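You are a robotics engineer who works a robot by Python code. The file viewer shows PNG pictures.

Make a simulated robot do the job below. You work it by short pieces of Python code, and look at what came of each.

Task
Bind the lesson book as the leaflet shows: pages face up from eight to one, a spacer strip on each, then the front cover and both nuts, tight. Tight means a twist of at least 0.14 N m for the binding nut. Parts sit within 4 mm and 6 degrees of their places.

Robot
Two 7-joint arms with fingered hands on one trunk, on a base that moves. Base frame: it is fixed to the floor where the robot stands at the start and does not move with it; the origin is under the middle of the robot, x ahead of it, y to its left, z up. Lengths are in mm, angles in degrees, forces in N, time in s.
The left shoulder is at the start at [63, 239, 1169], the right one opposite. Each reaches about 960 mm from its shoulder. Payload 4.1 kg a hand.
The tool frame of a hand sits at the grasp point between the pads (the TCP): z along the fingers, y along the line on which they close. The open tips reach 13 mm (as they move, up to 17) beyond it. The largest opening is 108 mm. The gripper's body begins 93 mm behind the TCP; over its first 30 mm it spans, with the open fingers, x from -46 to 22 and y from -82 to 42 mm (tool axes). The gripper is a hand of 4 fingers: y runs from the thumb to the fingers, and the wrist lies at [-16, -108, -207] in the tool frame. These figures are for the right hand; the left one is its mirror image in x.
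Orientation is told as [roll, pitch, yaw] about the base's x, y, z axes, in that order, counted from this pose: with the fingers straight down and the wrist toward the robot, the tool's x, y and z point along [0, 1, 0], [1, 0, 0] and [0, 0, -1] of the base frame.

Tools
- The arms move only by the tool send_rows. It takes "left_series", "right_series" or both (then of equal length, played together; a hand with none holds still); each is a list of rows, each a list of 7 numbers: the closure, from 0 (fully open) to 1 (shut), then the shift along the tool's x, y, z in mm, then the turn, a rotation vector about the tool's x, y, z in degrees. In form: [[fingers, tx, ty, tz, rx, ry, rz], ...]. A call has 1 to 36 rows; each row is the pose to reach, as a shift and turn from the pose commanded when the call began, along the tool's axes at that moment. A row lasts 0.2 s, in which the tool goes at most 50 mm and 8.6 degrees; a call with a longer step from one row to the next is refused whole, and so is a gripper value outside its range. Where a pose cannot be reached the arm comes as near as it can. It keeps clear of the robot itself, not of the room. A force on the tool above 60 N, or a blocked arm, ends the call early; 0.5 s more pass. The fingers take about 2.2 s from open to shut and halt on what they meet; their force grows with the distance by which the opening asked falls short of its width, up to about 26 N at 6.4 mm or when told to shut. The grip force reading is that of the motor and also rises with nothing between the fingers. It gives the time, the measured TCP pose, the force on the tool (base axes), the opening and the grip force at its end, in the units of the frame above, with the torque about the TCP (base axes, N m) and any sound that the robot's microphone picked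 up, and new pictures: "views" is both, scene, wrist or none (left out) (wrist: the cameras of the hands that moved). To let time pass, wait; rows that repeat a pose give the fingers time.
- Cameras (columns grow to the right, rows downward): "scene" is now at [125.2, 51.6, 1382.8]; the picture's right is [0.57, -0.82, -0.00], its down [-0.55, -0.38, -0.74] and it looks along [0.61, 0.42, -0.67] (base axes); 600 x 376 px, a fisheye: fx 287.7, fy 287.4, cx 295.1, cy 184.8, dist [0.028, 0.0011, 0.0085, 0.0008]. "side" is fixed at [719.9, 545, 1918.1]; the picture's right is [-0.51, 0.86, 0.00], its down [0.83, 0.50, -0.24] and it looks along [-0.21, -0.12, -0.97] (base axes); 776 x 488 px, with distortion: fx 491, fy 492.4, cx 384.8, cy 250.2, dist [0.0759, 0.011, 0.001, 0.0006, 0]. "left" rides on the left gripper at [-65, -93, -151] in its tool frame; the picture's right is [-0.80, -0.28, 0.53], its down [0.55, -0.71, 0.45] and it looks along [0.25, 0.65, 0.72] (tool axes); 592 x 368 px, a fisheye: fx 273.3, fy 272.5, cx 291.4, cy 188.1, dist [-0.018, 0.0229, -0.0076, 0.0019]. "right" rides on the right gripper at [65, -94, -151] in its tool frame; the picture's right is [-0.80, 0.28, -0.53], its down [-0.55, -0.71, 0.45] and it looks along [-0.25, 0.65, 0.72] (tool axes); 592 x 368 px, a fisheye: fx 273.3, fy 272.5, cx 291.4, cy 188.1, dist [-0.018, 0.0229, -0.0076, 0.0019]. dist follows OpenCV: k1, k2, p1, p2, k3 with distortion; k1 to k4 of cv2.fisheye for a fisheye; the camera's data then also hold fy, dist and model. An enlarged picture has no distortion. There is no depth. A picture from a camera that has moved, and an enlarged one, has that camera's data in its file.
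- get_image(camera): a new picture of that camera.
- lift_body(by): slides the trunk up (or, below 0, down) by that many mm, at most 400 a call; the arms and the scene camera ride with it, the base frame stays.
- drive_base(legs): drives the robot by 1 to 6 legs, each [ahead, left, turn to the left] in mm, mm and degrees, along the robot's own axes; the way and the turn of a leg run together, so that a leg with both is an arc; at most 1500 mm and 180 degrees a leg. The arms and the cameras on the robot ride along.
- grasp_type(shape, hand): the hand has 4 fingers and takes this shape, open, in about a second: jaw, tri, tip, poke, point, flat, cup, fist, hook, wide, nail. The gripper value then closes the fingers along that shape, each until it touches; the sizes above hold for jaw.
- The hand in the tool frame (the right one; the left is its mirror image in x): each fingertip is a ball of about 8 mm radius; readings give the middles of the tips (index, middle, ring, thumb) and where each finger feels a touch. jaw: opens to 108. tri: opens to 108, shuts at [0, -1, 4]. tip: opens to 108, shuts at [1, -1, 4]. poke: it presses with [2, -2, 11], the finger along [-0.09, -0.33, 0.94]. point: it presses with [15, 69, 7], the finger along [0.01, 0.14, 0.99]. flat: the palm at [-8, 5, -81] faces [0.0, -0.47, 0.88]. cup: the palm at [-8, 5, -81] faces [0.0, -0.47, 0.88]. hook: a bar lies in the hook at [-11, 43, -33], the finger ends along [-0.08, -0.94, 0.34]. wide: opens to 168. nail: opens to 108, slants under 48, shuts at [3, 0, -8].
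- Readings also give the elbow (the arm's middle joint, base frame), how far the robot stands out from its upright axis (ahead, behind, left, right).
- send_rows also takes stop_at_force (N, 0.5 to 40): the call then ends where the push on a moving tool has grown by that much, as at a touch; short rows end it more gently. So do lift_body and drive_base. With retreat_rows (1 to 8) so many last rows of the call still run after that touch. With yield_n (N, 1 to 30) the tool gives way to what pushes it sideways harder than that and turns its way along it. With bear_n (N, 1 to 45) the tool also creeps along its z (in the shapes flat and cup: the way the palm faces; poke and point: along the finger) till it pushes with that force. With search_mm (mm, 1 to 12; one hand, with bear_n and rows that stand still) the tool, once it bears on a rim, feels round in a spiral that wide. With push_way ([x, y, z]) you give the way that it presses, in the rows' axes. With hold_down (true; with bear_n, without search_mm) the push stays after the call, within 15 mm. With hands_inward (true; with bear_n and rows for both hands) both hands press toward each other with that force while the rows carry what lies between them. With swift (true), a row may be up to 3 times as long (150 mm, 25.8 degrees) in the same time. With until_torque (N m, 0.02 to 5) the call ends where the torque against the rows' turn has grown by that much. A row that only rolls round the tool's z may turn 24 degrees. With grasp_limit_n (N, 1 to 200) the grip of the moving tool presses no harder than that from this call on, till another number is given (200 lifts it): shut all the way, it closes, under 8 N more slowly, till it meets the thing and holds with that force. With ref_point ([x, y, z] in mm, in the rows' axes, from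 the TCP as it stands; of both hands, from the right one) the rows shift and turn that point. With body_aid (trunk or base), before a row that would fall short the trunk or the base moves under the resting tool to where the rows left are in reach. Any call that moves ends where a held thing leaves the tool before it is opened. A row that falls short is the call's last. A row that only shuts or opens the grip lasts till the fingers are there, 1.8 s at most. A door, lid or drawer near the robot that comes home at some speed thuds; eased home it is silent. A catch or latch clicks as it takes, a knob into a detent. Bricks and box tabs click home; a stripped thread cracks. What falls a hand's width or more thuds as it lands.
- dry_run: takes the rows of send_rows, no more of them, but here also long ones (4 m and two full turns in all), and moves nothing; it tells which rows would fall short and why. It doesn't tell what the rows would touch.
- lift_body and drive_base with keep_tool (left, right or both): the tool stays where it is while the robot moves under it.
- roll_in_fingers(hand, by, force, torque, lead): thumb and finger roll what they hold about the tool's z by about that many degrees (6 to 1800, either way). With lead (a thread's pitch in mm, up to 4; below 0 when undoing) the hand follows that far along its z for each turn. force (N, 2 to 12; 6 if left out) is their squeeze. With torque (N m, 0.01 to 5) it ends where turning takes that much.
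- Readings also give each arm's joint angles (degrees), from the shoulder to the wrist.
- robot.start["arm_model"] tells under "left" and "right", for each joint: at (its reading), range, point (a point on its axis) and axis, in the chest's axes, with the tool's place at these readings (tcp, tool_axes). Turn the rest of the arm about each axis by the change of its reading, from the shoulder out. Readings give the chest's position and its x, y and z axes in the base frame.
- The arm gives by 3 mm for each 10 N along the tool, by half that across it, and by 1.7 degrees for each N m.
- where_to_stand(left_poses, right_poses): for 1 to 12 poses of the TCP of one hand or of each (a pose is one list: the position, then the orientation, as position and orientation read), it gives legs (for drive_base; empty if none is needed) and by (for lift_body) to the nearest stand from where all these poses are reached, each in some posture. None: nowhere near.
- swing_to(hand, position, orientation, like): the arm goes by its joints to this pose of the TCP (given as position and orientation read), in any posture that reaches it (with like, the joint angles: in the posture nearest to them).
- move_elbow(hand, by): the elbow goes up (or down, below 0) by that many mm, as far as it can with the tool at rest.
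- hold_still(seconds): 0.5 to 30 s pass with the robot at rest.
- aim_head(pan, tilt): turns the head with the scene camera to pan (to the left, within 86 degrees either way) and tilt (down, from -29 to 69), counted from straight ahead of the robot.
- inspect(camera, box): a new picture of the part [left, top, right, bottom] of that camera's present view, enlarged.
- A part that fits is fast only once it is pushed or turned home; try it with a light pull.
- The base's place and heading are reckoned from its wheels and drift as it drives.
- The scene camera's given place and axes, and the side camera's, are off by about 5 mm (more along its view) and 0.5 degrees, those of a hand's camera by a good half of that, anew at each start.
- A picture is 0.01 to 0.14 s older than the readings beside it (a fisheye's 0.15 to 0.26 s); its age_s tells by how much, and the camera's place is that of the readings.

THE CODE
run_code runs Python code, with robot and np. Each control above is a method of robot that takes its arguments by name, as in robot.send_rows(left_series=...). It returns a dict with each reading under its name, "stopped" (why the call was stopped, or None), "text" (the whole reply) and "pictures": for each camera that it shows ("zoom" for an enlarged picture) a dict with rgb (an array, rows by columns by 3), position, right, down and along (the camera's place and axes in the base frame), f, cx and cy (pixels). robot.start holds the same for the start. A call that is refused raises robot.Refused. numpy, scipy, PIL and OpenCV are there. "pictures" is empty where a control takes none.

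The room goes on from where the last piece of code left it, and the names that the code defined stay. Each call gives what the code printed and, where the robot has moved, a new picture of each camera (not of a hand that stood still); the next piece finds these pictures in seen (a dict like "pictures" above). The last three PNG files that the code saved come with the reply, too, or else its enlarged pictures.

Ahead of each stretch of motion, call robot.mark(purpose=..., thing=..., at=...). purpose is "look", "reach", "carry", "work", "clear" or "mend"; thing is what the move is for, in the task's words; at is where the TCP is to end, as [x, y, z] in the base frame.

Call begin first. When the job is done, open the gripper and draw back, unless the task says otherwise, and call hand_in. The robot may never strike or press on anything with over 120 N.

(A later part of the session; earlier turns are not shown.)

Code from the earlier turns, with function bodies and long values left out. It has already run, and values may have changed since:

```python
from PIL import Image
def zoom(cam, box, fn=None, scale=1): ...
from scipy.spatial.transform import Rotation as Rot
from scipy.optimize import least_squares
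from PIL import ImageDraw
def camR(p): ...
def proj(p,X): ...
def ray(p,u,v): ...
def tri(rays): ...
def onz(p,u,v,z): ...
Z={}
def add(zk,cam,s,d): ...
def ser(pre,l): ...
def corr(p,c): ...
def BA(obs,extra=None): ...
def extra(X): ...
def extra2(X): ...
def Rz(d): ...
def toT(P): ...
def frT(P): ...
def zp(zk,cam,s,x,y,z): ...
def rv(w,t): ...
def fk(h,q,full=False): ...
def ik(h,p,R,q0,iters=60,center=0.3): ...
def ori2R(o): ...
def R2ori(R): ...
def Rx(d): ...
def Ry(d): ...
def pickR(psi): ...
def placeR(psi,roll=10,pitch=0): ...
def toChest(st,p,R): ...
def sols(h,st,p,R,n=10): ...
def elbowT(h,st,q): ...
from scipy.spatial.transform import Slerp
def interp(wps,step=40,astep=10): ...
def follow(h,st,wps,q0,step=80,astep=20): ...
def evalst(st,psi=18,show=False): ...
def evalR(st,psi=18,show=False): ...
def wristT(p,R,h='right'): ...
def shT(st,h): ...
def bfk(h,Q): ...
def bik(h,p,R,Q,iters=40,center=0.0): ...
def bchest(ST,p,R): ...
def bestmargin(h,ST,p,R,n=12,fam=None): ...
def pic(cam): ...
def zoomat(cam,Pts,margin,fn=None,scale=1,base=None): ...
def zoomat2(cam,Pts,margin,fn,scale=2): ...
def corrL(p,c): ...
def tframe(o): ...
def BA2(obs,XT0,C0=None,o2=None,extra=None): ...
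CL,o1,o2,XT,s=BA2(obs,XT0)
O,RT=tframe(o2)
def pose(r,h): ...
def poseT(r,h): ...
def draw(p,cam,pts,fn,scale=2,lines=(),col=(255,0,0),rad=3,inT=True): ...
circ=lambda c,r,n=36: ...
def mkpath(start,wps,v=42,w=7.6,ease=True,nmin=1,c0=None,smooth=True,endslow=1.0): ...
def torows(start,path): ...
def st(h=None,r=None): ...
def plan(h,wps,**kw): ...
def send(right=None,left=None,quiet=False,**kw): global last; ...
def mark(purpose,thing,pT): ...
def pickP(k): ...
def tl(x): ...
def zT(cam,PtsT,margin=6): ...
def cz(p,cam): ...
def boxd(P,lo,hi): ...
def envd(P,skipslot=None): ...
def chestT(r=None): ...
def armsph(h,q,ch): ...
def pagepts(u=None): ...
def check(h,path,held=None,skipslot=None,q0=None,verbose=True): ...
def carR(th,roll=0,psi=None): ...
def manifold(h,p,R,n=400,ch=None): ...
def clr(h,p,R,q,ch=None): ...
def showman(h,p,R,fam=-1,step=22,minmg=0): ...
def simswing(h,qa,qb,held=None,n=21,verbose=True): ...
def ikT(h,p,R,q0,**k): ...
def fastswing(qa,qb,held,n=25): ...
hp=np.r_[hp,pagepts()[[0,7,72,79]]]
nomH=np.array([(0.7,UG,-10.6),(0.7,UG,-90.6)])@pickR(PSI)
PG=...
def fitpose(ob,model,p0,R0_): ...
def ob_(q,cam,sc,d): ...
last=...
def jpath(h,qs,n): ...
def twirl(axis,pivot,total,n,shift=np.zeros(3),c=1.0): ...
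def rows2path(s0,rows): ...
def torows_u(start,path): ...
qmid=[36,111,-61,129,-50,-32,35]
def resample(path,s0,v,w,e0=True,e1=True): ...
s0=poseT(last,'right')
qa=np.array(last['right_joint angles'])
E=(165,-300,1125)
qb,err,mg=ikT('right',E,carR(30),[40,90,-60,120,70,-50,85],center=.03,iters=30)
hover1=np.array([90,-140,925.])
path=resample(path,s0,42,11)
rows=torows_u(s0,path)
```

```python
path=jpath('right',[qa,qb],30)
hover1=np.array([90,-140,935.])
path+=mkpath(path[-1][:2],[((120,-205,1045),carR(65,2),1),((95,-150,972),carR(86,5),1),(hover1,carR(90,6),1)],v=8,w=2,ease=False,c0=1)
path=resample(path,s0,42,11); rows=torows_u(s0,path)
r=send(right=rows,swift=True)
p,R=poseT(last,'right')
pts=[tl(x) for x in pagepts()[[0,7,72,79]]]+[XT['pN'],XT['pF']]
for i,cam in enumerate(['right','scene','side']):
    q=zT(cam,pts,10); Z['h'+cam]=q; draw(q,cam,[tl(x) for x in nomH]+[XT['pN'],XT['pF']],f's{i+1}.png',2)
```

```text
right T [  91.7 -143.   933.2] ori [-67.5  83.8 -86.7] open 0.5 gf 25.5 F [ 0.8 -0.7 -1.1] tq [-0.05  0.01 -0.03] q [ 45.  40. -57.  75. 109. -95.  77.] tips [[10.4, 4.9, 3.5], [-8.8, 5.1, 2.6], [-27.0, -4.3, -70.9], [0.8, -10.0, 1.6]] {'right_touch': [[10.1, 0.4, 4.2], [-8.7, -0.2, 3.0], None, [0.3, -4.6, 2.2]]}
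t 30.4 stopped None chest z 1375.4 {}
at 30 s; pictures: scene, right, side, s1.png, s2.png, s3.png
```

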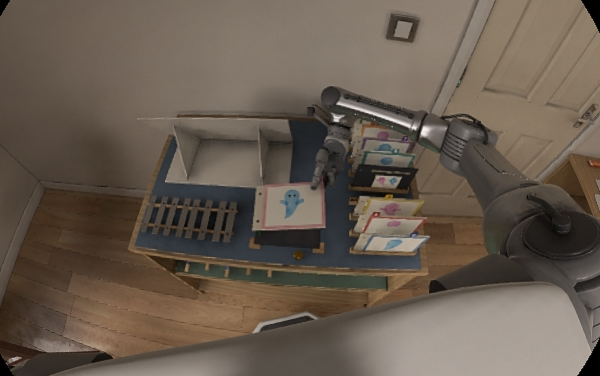

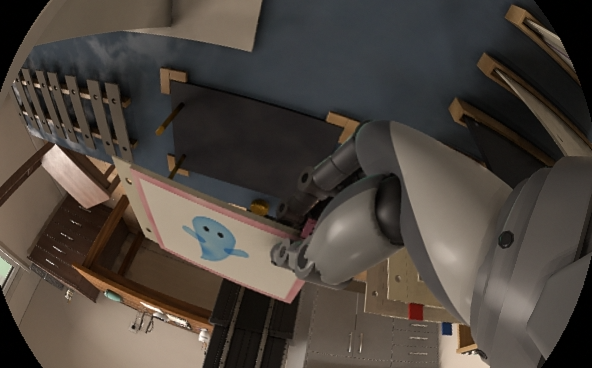

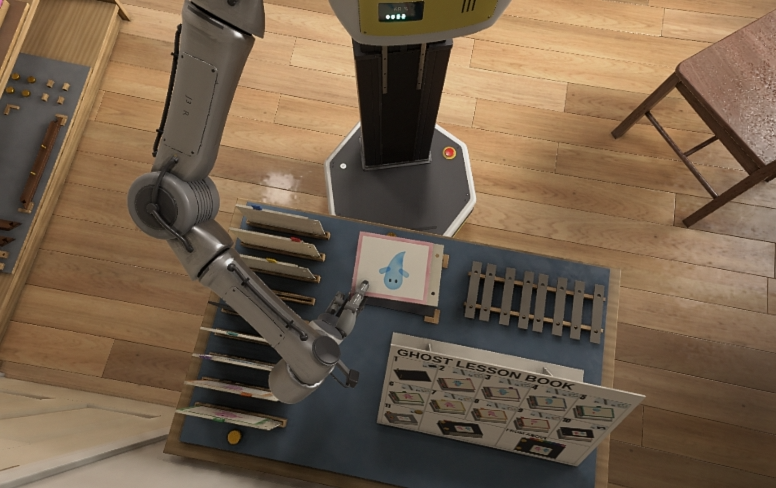

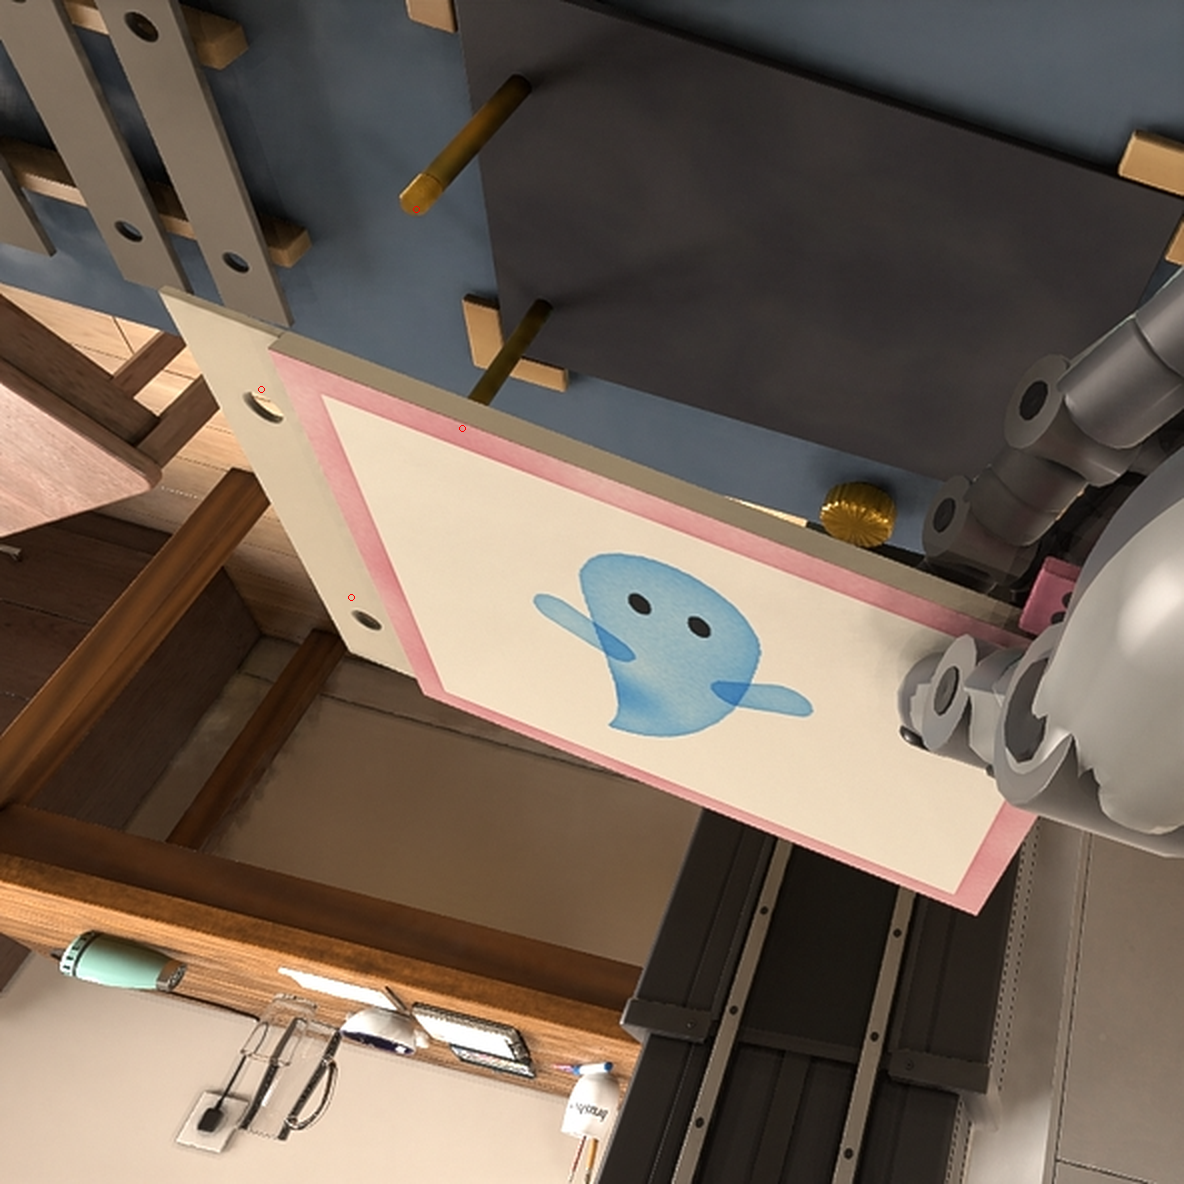

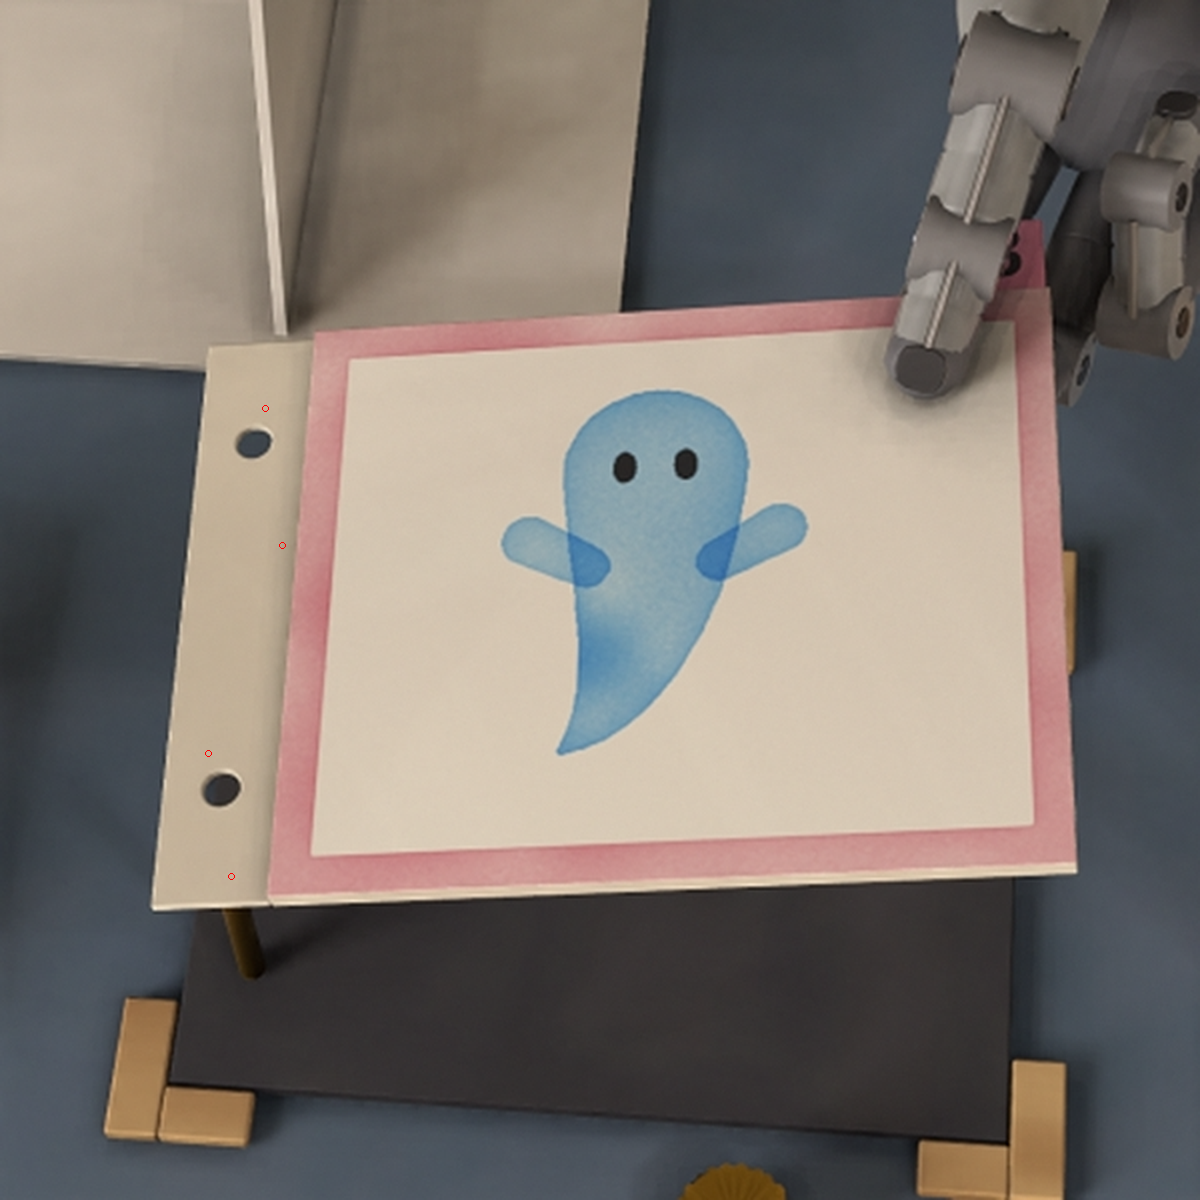

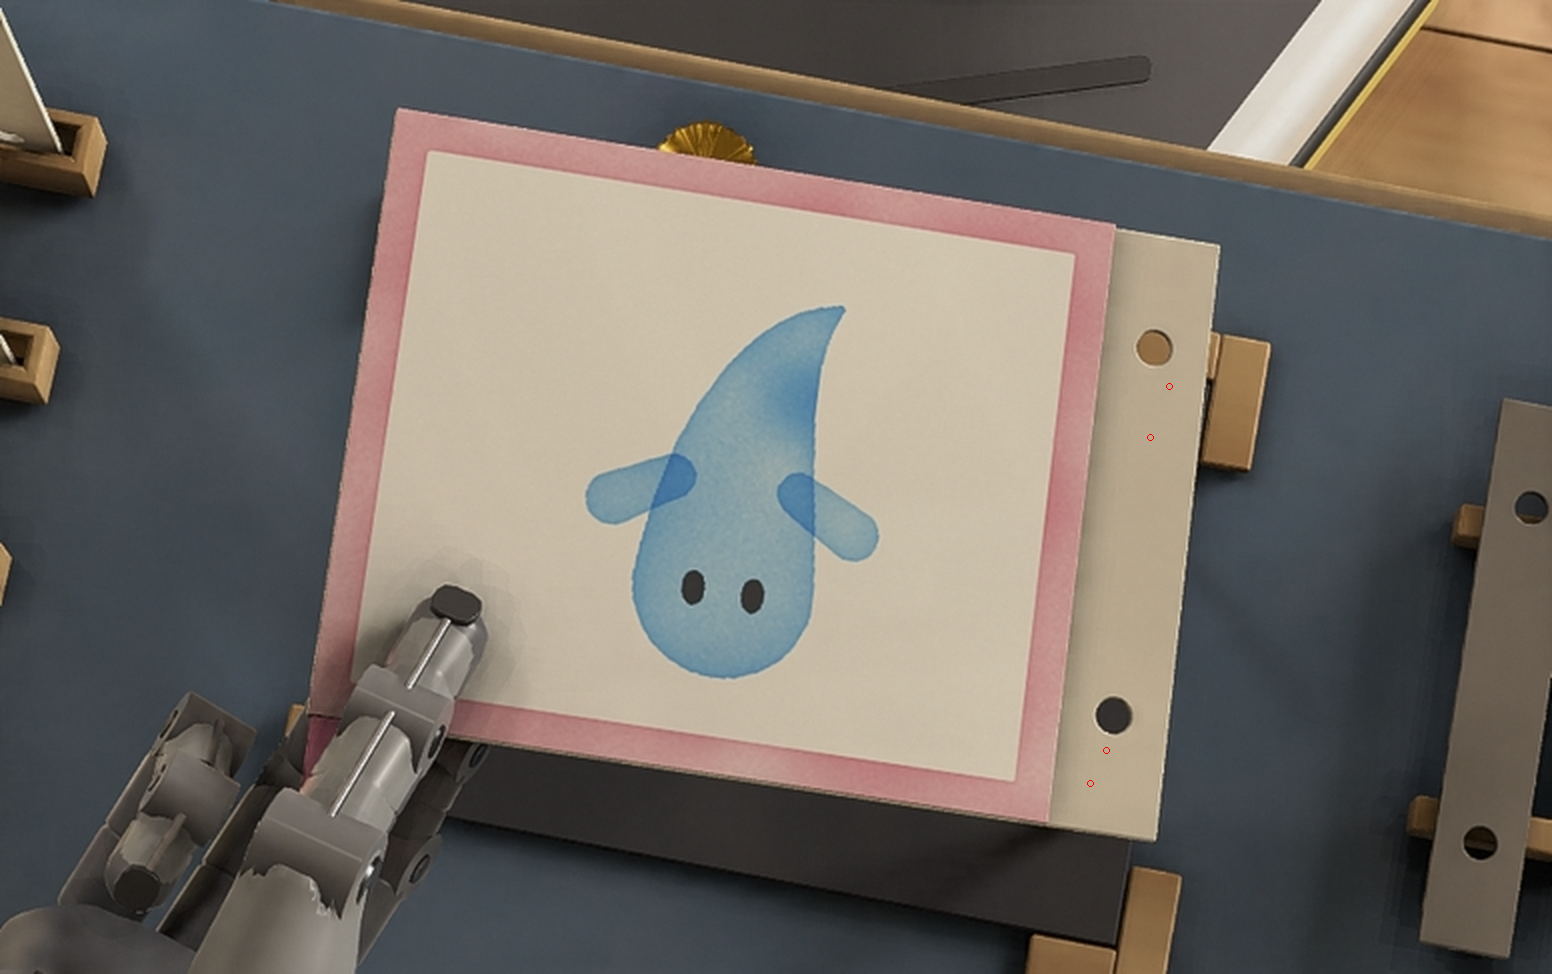

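```python
a=ob_(Z['hright'],'right',2,dict(HF=(264,407),HN=(367,620),TL=(159,292),BL=(346,649),TM=(268,347),BM=(424,693),BR=(977,916)))
b=ob_(Z['hscene'],'scene',2,dict(HF=(254,443),HN=(221,789),TL=(209,347),BL=(152,907),TM=(315,332),BM=(269,895),BR=(1076,863),TR=(1051,290)))
c=ob_(Z['hside'],'side',2,dict(HF=(1113,715),HN=(1154,347),TL=(1156,839),BL=(1220,245),TM=(1048,821),BM=(1115,225),BR=(398,108)))
def eul(R): return Rot.from_matrix(R).as_euler('xyz',degrees=True)
for o in(a,b,c,b+c,a+b+c):
    pp,RR,e=fitpose(o,PG,tl(nomH[1]),np.eye(3)); print(pp,eul(RR),np.abs(e).max().round(2),e.std().round(2))
print(e.round(1).tolist())
# refine page model
ob=a+b+c
for n in PG:
    rs=[ray(q,u,v) for q,m,u,v in ob if m==n]
    if len(rs)>1: print(n,RR.T@(toT(tri(rs)[0])-pp),tri(rs)[1])
```

```text
[ -1.85  -6.03 919.31] [-7.23  0.49  2.57] 0.97 0.4
[ -5.15  -5.19 915.61] [-7.1   1.06  3.59] 0.63 0.25
[ -6.35  -6.21 915.31] [-6.42 -0.39  3.31] 0.49 0.22
[ -6.07  -5.82 917.31] [-7.34  1.14  3.52] 1.06 0.39
[ -5.86  -5.41 917.81] [-7.38  1.16  3.43] 2.17 0.62
[[1.0, 0.5], [0.8, 0.2], [1.3, 0.3], [2.2, 1.1], [0.3, 0.5], [-0.0, 0.3], [-0.3, -0.7], [0.2, -0.3], [0.1, -0.4], [0.6, -0.5], [0.0, -0.2], [-0.2, -0.4], [-0.8, -0.1], [0.6, -0.1], [0.4, -0.6], [1.0, 0.3], [1.0, 0.3], [0.5, 0.7], [0.8, -0.2], [1.2, 0.8], [1.5, -0.2], [0.4, 0.0]]
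HN [-0.13 -0.08 -0.05] [0.8, 0.3, 0.9]
HF [80.02  0.02 -0.08] [1.0, 0.3, 1.0]
TL [104.69  11.94   0.08] [0.9, 0.3, 1.0]
BL [-24.57  12.09  -0.28] [1.7, 0.6, 1.2]
TM [104.8  -11.93   2.97] [0.9, 0.2, 1.0]
BM [-24.69 -12.34   2.92] [0.8, 0.3, 0.7]
BR [ -25.05 -168.5     3.65] [0.4, 0.7, 0.3]
at 30 s; pictures: none, as the robot has not moved
```

```python
from scipy.ndimage import map_coordinates, gaussian_filter
def seg(a,b,step=4):
    a=np.array(a,float); b=np.array(b,float); n=max(2,int(np.linalg.norm(b-a)/step)); t=(np.arange(n)+.5)/n
    return np.c_[a+(b-a)*t[:,None],np.tile((b-a)/np.linalg.norm(b-a),(n,1))]
def cir(c,r,n=28):
    t=np.arange(n)*2*np.pi/n; return np.c_[c[0]+r*np.cos(t),c[1]+r*np.sin(t),np.full(n,c[2]),-np.sin(t),np.cos(t),0*t]
def rect(x0,x1,y0,y1,z,step=4): return np.r_[seg((x0,y0,z),(x1,y0,z),step),seg((x1,y0,z),(x1,y1,z),step),seg((x1,y1,z),(x0,y1,z),step),seg((x0,y1,z),(x0,y0,z),step)]
def nothumb(M): return M[~((M[:,0]>70)&(M[:,1]<-120))]
HOLES=np.r_[cir((0,0,0),4),cir((80,0,0),4)]
MPAGE=nothumb(np.r_[rect(-17,97,-20,-160,3),HOLES,seg((-25,12,0),(105,12,0)),seg((-25,-168,3),(105,-168,3),8),seg((105,-12,3),(105,-168,3),8)])
def prep(q,cam):
    im=gaussian_filter(np.sqrt(q['rgb'].astype(float)/255),(0.9,0.9,0)); return cz(q,cam),im
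def samp(im,uv): return np.stack([map_coordinates(im[...,c],[uv[...,1],uv[...,0]],order=1,mode='nearest') for c in range(3)],-1)
def projE(cq,M,pp,RR):
    Pw=frT(M[:,:3]@RR.T+pp); uv=proj(cq,Pw); t=proj(cq,Pw+0.5*M[:,3:]@RR.T@RT.T)-uv; t/=np.linalg.norm(t,axis=1)[:,None]+1e-9
    return uv,np.c_[-t[:,1],t[:,0]],cq['f']/((Pw-cq['position'])@cq['along'])
def coarse(view,M,pp,RR,rngs=12,yr=4,cen=(40,-80,0)):
    cq,im=view; best=(-1,); cen=np.array(cen,float)
    G=np.sqrt((np.gradient(im,axis=0)**2+np.gradient(im,axis=1)**2).sum(2)); G=gaussian_filter(np.minimum(G,0.03),1.5)
    for y in np.arange(-yr,yr+.1,1.0):
        R2=Rz(y)@RR; p2=pp+RR@cen-R2@cen; uv=projE(cq,M,p2,R2)[0]
        c0=proj(cq,frT(p2+R2@cen))[0]; Ja=proj(cq,frT(p2+R2@cen+[1,0,0]))[0]-c0; Jb=proj(cq,frT(p2+R2@cen+[0,1,0]))[0]-c0
        g=np.arange(-rngs,rngs+.1,1.0); A,B=np.meshgrid(g,g); U=uv[None]+A.reshape(-1,1,1)*Ja+B.reshape(-1,1,1)*Jb
        sc=map_coordinates(G,[U[...,1],U[...,0]],order=1,mode='nearest').mean(1); i=sc.argmax()
        if sc[i]>best[0]: best=(sc[i],p2+[A.ravel()[i],B.ravel()[i],0],R2)
    return best[1:]
def edgefit(views,M,pp,RR,ranges=(3.5,2.5,1.5,1.0,0.8),prior=(20,20,20,8,8,8),wts=None):
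    p00,R00=pp.copy(),RR.copy()
    for rg in ranges:
        data=[]
        for vi,(cq,im) in enumerate(views):
            uv,nn,sc=projE(cq,M,pp,RR); s=np.linspace(-1,1,41)[None]*rg*sc[:,None]
            P=uv[:,None]+s[...,None]*nn[:,None]; g=np.linalg.norm(samp(im,P+.7*nn[:,None])-samp(im,P-.7*nn[:,None]),axis=-1)
            i=(g*(1-.3*np.linspace(-1,1,41)**2)).argmax(1); ar=np.arange(len(M)); H,W=im.shape[:2]
            ok=(g[ar,i]>0.015)&(i>0)&(i<40)&(uv[:,0]>2)&(uv[:,0]<W-3)&(uv[:,1]>2)&(uv[:,1]<H-3)
            data.append((cq,M[ok],P[ar,i][ok],nn[ok],sc[ok],1 if wts is None else wts[vi]))
        def res(x):
            R2=Rot.from_rotvec(x[3:]).as_matrix()@R00; p2=p00+x[:3]
            return np.concatenate([w*((proj(cq,frT(m[:,:3]@R2.T+p2))-t)*n).sum(1)/sc for cq,m,t,n,sc,w in data]+[0.3*np.r_[x[:3],np.degrees(x[3:])]/np.array(prior)])
        s=least_squares(res,np.r_[pp-p00,Rot.from_matrix(RR@R00.T).as_rotvec()],loss='cauchy',f_scale=rg/4,x_scale=[1,1,1,.01,.01,.01])
        pp=p00+s.x[:3]; RR=Rot.from_rotvec(s.x[3:]).as_matrix()@R00
    e=s.fun[:-6]; return pp,RR,(round(float(np.median(np.abs(e))),2),round(float((np.abs(e)<.4).sum()/len(M)/len(views)),2))
def sheet(items,fn,M=None,pp=None,RR=None,extra=(),h=520):
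    ims=[]
    for q,cam in items:
        s=h/q['rgb'].shape[0]; im=Image.fromarray(q['rgb']).resize((int(q['rgb'].shape[1]*s),h),Image.LANCZOS); d=ImageDraw.Draw(im); cq=cz(q,cam)
        if M is not None:
            for u,v in (proj(cq,frT(M[:,:3]@RR.T+pp))+.5)*s-.5: d.point((round(u),round(v)),fill=(0,255,0))
        if len(extra):
            for u,v in (proj(cq,frT(np.array(extra,float)))+.5)*s-.5: d.ellipse([u-1.5,v-1.5,u+1.5,v+1.5],outline=(255,0,0))
        ims.append(im)
    W=Image.new('RGB',(sum(i.width for i in ims),h)); x=0
    for i in ims: W.paste(i,(x,0)); x+=i.width
    W.save(fn)
views=[prep(Z['hside'],'side'),prep(Z['hscene'],'scene')]
g0=(tl(nomH[1]),Rx(-6))
p1,R1=coarse(views[0],MPAGE,*g0); print(p1,eul(R1))
pp,RR,qual=edgefit(views,MPAGE,p1,R1); print(pp,eul(RR),qual)
sheet([(Z['hside'],'side'),(Z['hscene'],'scene')],'s1.png',MPAGE,pp,RR)
def toolfor(h,pp,RR,pt,Rt):
    p,R=poseT(last,h); D=Rt@RR.T; return np.array(pt,float)+D@(p-pp),D@R
for roll,pitch,z in[(10,0,832),(12,-2,825),(12,-3,820),(14,-3,815)]:
    pT,RTt=toolfor('right',pp,RR,(0,0,z),Rx(-roll)@Ry(pitch)); q,e,mg=ikT('right',pT,RTt,last['right_joint angles'],center=.05)
    print(roll,pitch,z,pT,q.round(),clr('right',pT,RTt,q)[0])
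```

```text
[ -5.42  -5.76 916.6 ] [-6.  0.  3.]
[ -5.8   -6.45 918.14] [-7.41  0.98  3.49] (0.13, 0.7)
10 0 832 [  88.72 -141.31  855.  ] [ 45.  34. -64.  62. 107. -89.  71.] {'rack': (6, 22), 'leaf': (36, 19), 'table': (10, 6), 'wall': 168}
12 -2 825 [  88.73 -139.78  855.94] [ 45.  35. -65.  66. 106. -88.  74.] {'rack': (17, 6), 'leaf': (29, 19), 'table': (13, 6), 'wall': 172}
12 -3 820 [  88.7  -139.46  852.46] [ 45.  35. -65.  66. 105. -87.  74.] {'rack': (14, 6), 'leaf': (28, 19), 'table': (10, 6), 'wall': 173}
14 -3 815 [  88.7  -138.24  852.31] [ 46.  35. -66.  66. 104. -87.  76.] {'rack': (15, 6), 'leaf': (23, 19), 'table': (11, 6), 'wall': 173}
at 30 s; pictures: s1.png
```

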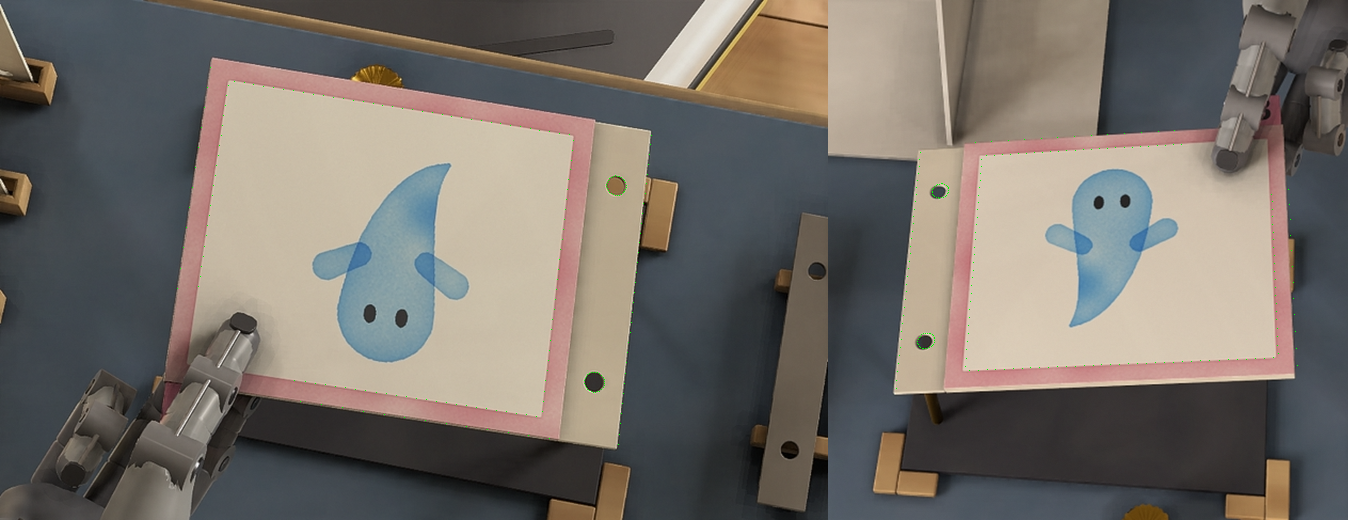

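```python
def mkpage(ins=(-17,97,-20,-160),out=(12,-168,105)):
    return nothumb(np.r_[rect(*ins,3),HOLES,seg((-25,out[0],0),(105,out[0],0)),seg((-25,out[1],3),(105,out[1],3),8),seg((out[2],-12,3),(out[2],-168,3),8)])
def edgeoff(view,M,pp,RR,rg=1.5):
    cq,im=view; uv,nn,sc=projE(cq,M,pp,RR); s=np.linspace(-1,1,61)[None]*rg*sc[:,None]
    P=uv[:,None]+s[...,None]*nn[:,None]; g=np.linalg.norm(samp(im,P+.7*nn[:,None])-samp(im,P-.7*nn[:,None]),axis=-1); i=g.argmax(1); t=P[np.arange(len(M)),i]
    out=[]
    for (u,v),m in zip(t,M):
        o,d=ray(cq,u,v); o=RR.T@(toT(o)-pp); d=RR.T@RT.T@d; out.append(o+d*(m[2]-o[2])/d[2])
    return np.array(out)
for vw in views:
    print([np.median(edgeoff(vw,nothumb(seg(a,b)),pp,RR)[:,k]).round(2) for a,b,k in[((-17,-20,3),(-17,-160,3),0),((97,-20,3),(97,-160,3),0),((-17,-20,3),(97,-20,3),1),((-17,-160,3),(97,-160,3),1),((-25,12,0),(105,12,0),1),((-25,-168,3),(105,-168,3),1),((105,-12,3),(105,-168,3),0),((-25,-12,3),(-25,-168,3),0)]])
    for c in(0,80):
        e=edgeoff(vw,cir((c,0,0),4),pp,RR); print(e.mean(0),np.linalg.norm(e-e.mean(0),axis=1).mean())
```

```text
[np.float64(-17.05), np.float64(97.15), np.float64(-20.05), np.float64(-160.25), np.float64(11.95), np.float64(-168.1), np.float64(105.5), np.float64(-25.1)]
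[-0.03  0.07  0.  ] 3.965567978144396
[79.95  0.01  0.  ] 3.8214199194585103
[np.float64(-17.05), np.float64(97.18), np.float64(-18.82), np.float64(-159.0), np.float64(13.14), np.float64(-166.76), np.float64(104.64), np.float64(-26.63)]
[-0.33  0.46  0.  ] 3.536280889618168
[79.66  0.52 -0.  ] 3.5507763890936137
at 30 s; pictures: none, as the robot has not moved
```

```python
def measure_part(h,M,guess,box,coarse_r=10,yr=4,fn='s1.png',cen=(40,-80,0),show=True,wts=(1,.3),**k):
    pp,RR=guess; pts=np.array(box,float)@RR.T+pp
    qs=[(zT(cam,pts,9),cam) for cam in('side','scene')]; views=[prep(*x) for x in qs]
    if coarse_r: pp,RR=coarse(views[0],M,pp,RR,coarse_r,yr,cen)
    pp,RR,qual=edgefit(views,M,pp,RR,wts=wts,**k)
    print('part',pp.round(2),eul(RR).round(2),'far hole',(pp+80*RR[:,0]).round(2),qual)
    if show: sheet(qs,fn,M,pp,RR,[XT['pN'],XT['pF']])
    return pp,RR
PBOX=[(-25,12,0),(105,12,0),(-25,-168,0),(105,-168,0)]
def inhand(h,pp,RR):
    p,R=poseT(last,h); return R.T@(pp-p),R.T@RR
def fromhand(h,g):
    p,R=poseT(last,h); return p+R@g[0],R@g[1]
pp,RR=measure_part('right',MPAGE,(pp,RR),PBOX,0,show=False)
G=inhand('right',pp,RR)
RTGT=Rx(-12)@Ry(-2)
pT,RTt=toolfor('right',pp,RR,(0,0,866),RTGT)
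mark('carry','page 8',pT-[0,0,44])
r=send(right=plan('right',[(pT,RTt,1)],v=15,w=3))
pp,RR=measure_part('right',MPAGE,fromhand('right',G),PBOX,5,2)
q=zT('right',[(0,0,866),(80,0,866),(0,0,830),(80,0,830)],14); draw(q,'right',[],'s2.png',1.3)
```

```text
part [ -5.74  -6.43 918.39] [-7.22  1.3   3.44] far hole [ 74.09  -1.63 916.58] (0.1, 0.88)
right T [  89.7 -140.6  899.2] ori [-51.6  78.4 -74.1] open 0.6 gf 25.8 F [-0.2 -0.8 -0.8] tq [-0.   -0.03 -0.02] q [ 44.  39. -60.  76. 104. -91.  81.] tips [[10.4, 4.9, 3.5], [-9.9, 3.9, 3.2], [-27.0, -4.3, -70.9], [0.8, -10.0, 1.6]] {'right_touch': [[9.9, 0.0, 4.2], [-9.3, -0.4, 2.9], None, [1.1, -4.6, 1.9]]}
t 31.7 stopped None chest z 1375.4 {}
part [  0.46  -1.01 863.4 ] [-13.65  -1.42   0.35] far hole [ 80.44  -0.52 865.38] (0.11, 0.8)
at 32 s; pictures: scene, right, side, s1.png, s2.png
```

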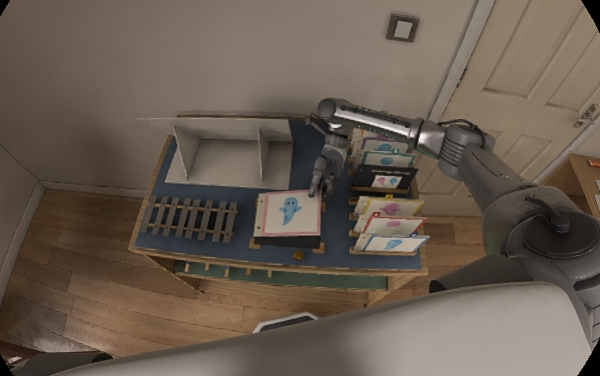

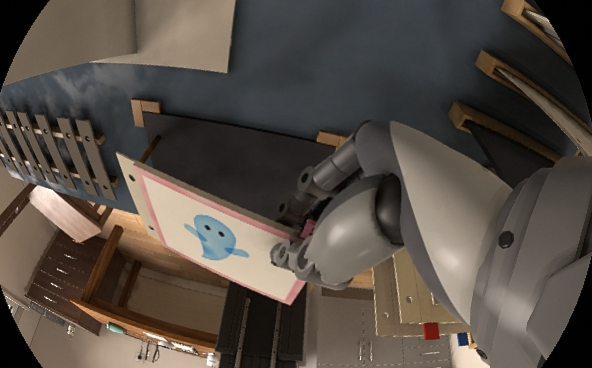

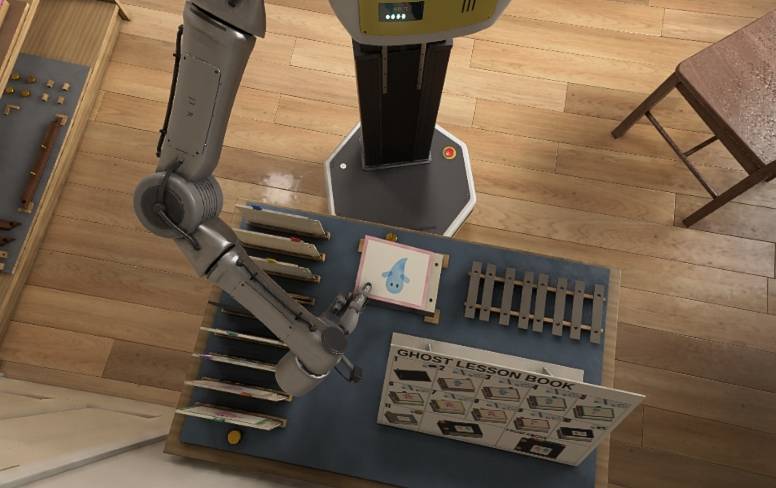

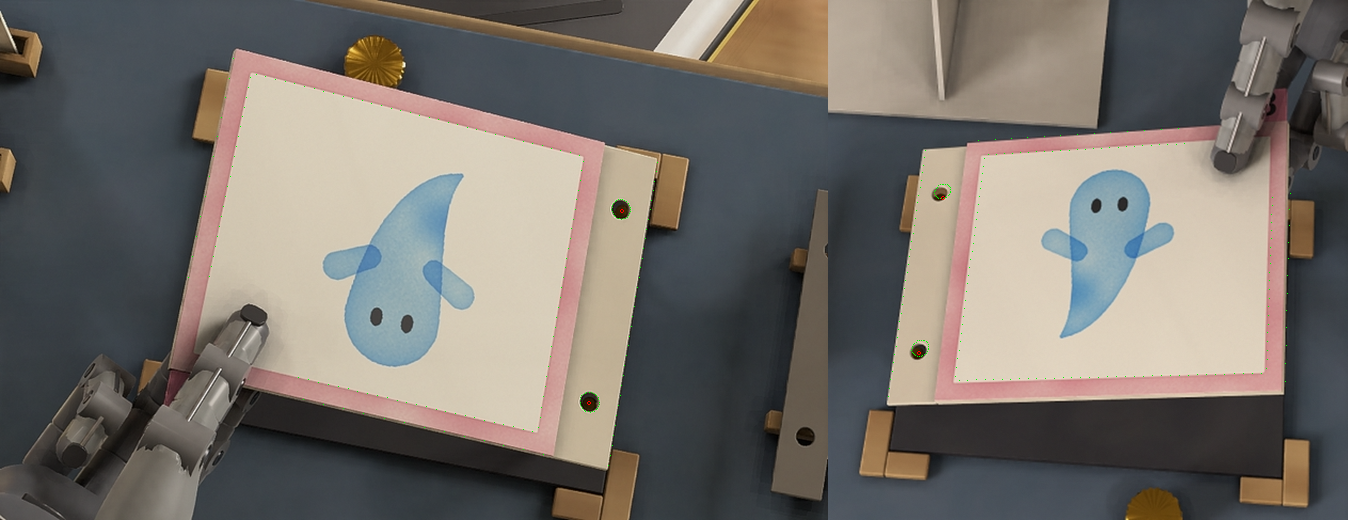

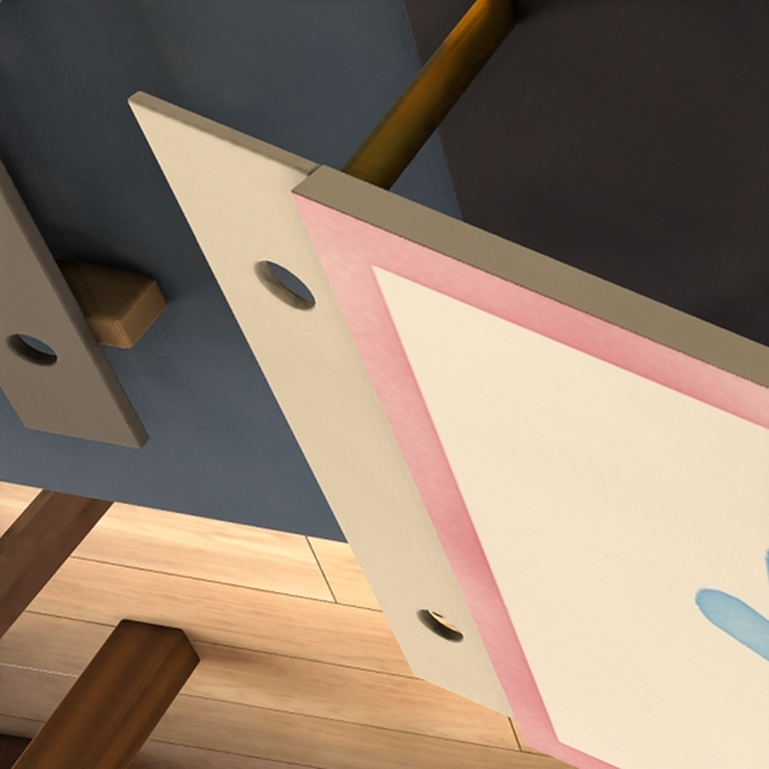

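```python
def thread_rows(h,pp,RR,zend,thick=2,c=1,zgate=862.0,Rt=None,vdown=10,ztip=858.8):
    if Rt is None:
        e=eul(RR); Rt=Rot.from_euler('xyz',[e[0],e[1],0],degrees=True).as_matrix()
    off=Rt@np.array([40,0,-thick/2]); xy=np.array([40,0])-off[:2]
    z0=min(pp[2],max(zgate,pp[2]-4)) if pp[2]<zgate+5 else zgate+1
    p1,R1=toolfor(h,pp,RR,(*xy,z0),Rt); s=poseT(last,h)
    path=mkpath(s,[(p1,R1,c)],v=12,w=3,c0=c)
    zs=[]; z=z0
    while z>zend+1e-6:
        z=max(zend,z-(3.5 if z>ztip-3 else vdown)); zs.append(z)
    path+=[(p1+[0,0,z-z0],R1,c) for z in zs]
    return torows(s,path),path
G=inhand('right',pp,RR)
rows,path=thread_rows('right',pp,RR,822)
check('right',path[-1:])
r=send(right=rows,stop_at_force=6)
print('expected',fromhand('right',G)[0])
pp,RR=measure_part('right',MPAGE,fromhand('right',G),PBOX,5,2)
```

```text
0 [  88. -140.  858.] [ 44.  35. -62.  67. 103. -89.  76.] err 0.0 hand 15 ('stack', 6) held 99 
right T [  87.6 -138.2  856.9] ori [-51.8  78.6 -74.5] open 0.5 gf 26.7 F [0.4 0.1 0.8] tq [ 0.14 -0.03 -0.04] q [ 44.  36. -62.  68. 103. -89.  76.] tips [[10.3, 3.8, 4.0], [-9.8, 6.8, 5.3], [-27.0, -4.3, -70.9], [0.8, -10.0, 1.6]] {'right_touch': [[8.7, -0.7, 3.6], [-10.1, 1.3, 3.9], None, [2.3, -4.9, 2.5]]}
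t 34.2 stopped None chest z 1372.0 {}
expected [ -1.14   1.74 821.69]
part [ -3.66   1.99 825.78] [-15.21   7.22  -1.47] far hole [ 75.68  -0.06 815.72] (0.16, 0.34)
at 34 s; pictures: scene, right, side, s1.png
```

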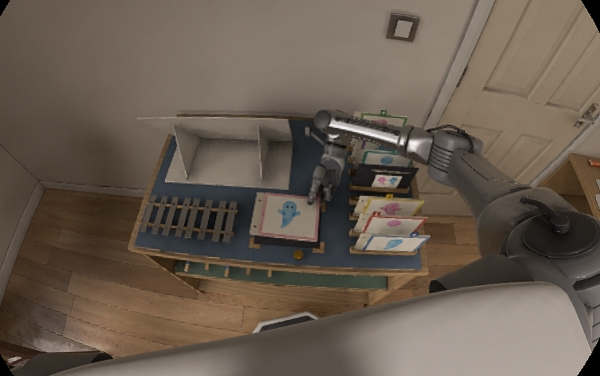

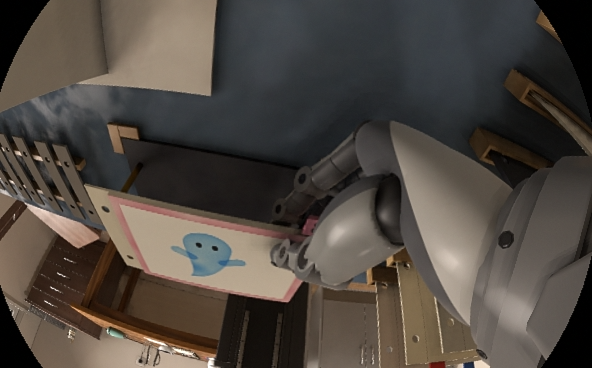

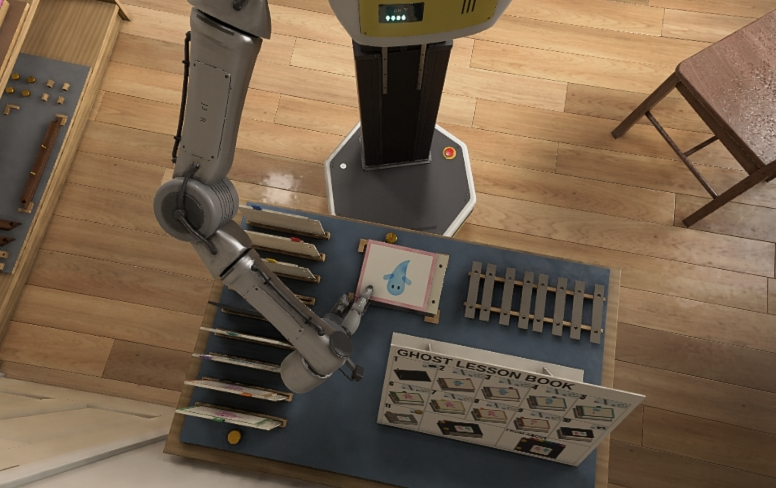

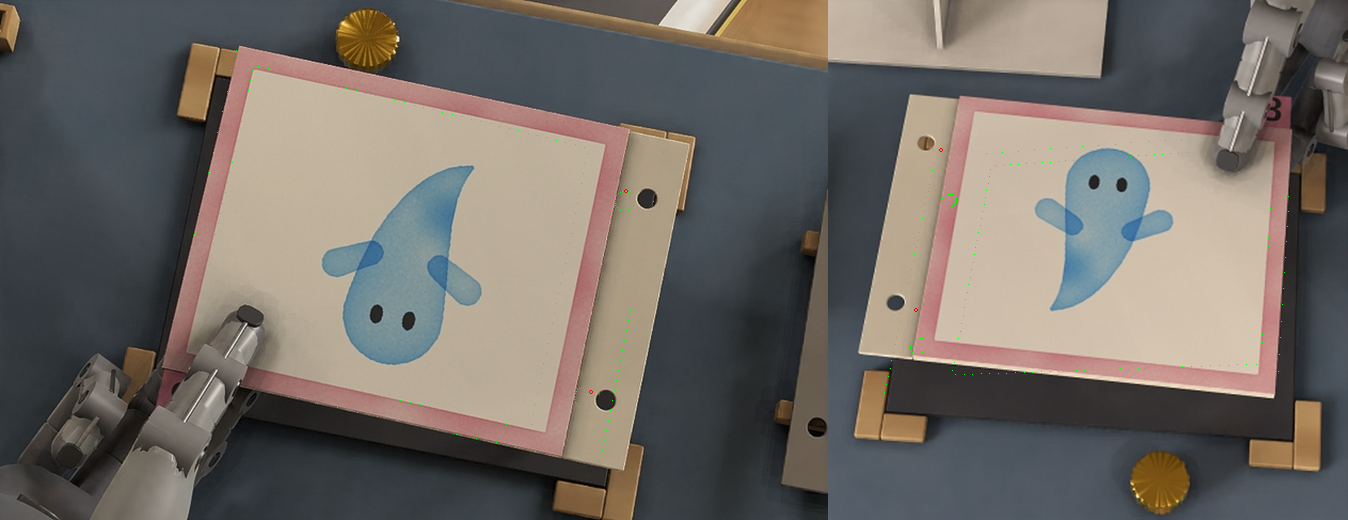

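```python
print(path[0][0],path[-1][0],len(path)); print(np.array(rows).round(2)[[0,1,2,-1]])
r=robot.get_image(camera='side'); print(r.keys())
pp,RR=measure_part('right',MPAGE,(np.array([0,7,861.]),Rx(1)),PBOX,6,3)
q=zT('right',[(0,0,866),(80,0,866),(0,0,830),(80,0,830)],14); draw(q,'right',[XT['pN'],XT['pF'],XT['bN'],XT['bF']],'s2.png',1.3)
```

```text
[  88.35 -139.86  897.8 ] [  88.35 -139.86  857.8 ] 7
[[ 1.    0.35  1.17  1.66  0.05  0.34  0.04]
 [ 1.    0.9   4.59  2.09  0.05  0.34  0.04]
 [ 1.    1.45  8.02  2.53  0.05  0.34  0.04]
 [ 1.    6.65 40.35  6.65  0.05  0.34  0.04]]
dict_keys(['stopped', 'text', 'taken', 'pictures'])
part [  2.69   7.99 865.68] [ 1.5   2.17 -1.7 ] far hole [ 82.6    5.61 862.65] (0.08, 0.73)
at 34 s; pictures: s1.png, s2.png
```

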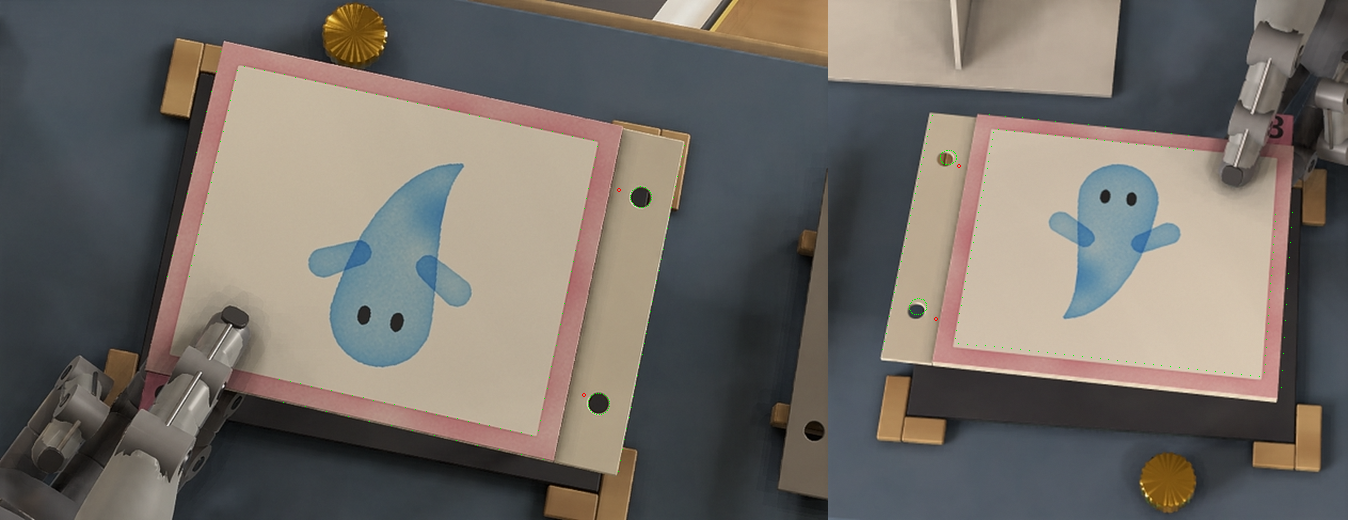

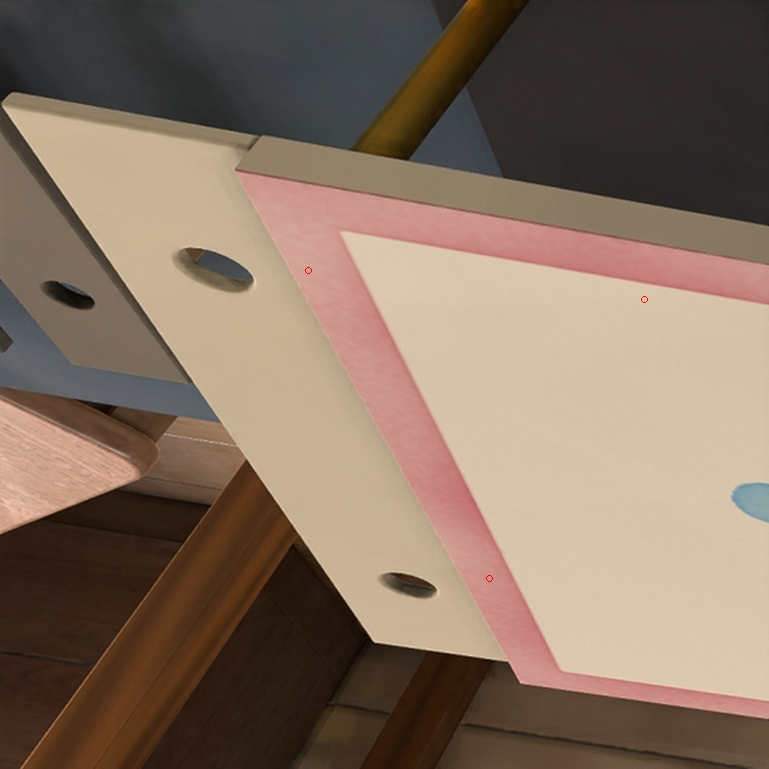

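```python
p,R=poseT(last,'right')
mark('mend','page 8',p+[0,-3,42])
r=send(right=plan('right',[(p+[0,-3,42],R,1)],v=16))
guess=fromhand('right',G)
pp,RR=measure_part('right',MPAGE,((guess[0]+[1,2,12]),Rx(-8)),PBOX,8,3)
```

```text
right T [  87.6 -141.9  899.1] ori [-51.8  78.2 -74.5] open 0.0 gf 26.4 F [-0.1  0.6 -0.5] tq [-0.03 -0.04  0.02] q [ 44.  40. -60.  77. 105. -90.  82.] tips [[10.8, 4.0, 3.7], [-7.8, 5.8, 3.4], [-27.0, -4.3, -70.9], [0.8, -10.0, 1.6]] {'right_touch': [[10.2, -1.5, 3.6], [-9.5, 0.6, 4.1], None, [0.6, -5.1, 2.0]]}
t 35.5 stopped None chest z 1371.9 {}
part [ -0.3    2.14 879.94] [-5.81 -2.52 -0.43] far hole [ 79.62   1.53 883.46] (0.1, 0.59)
at 35 s; pictures: scene, right, side, s1.png
```

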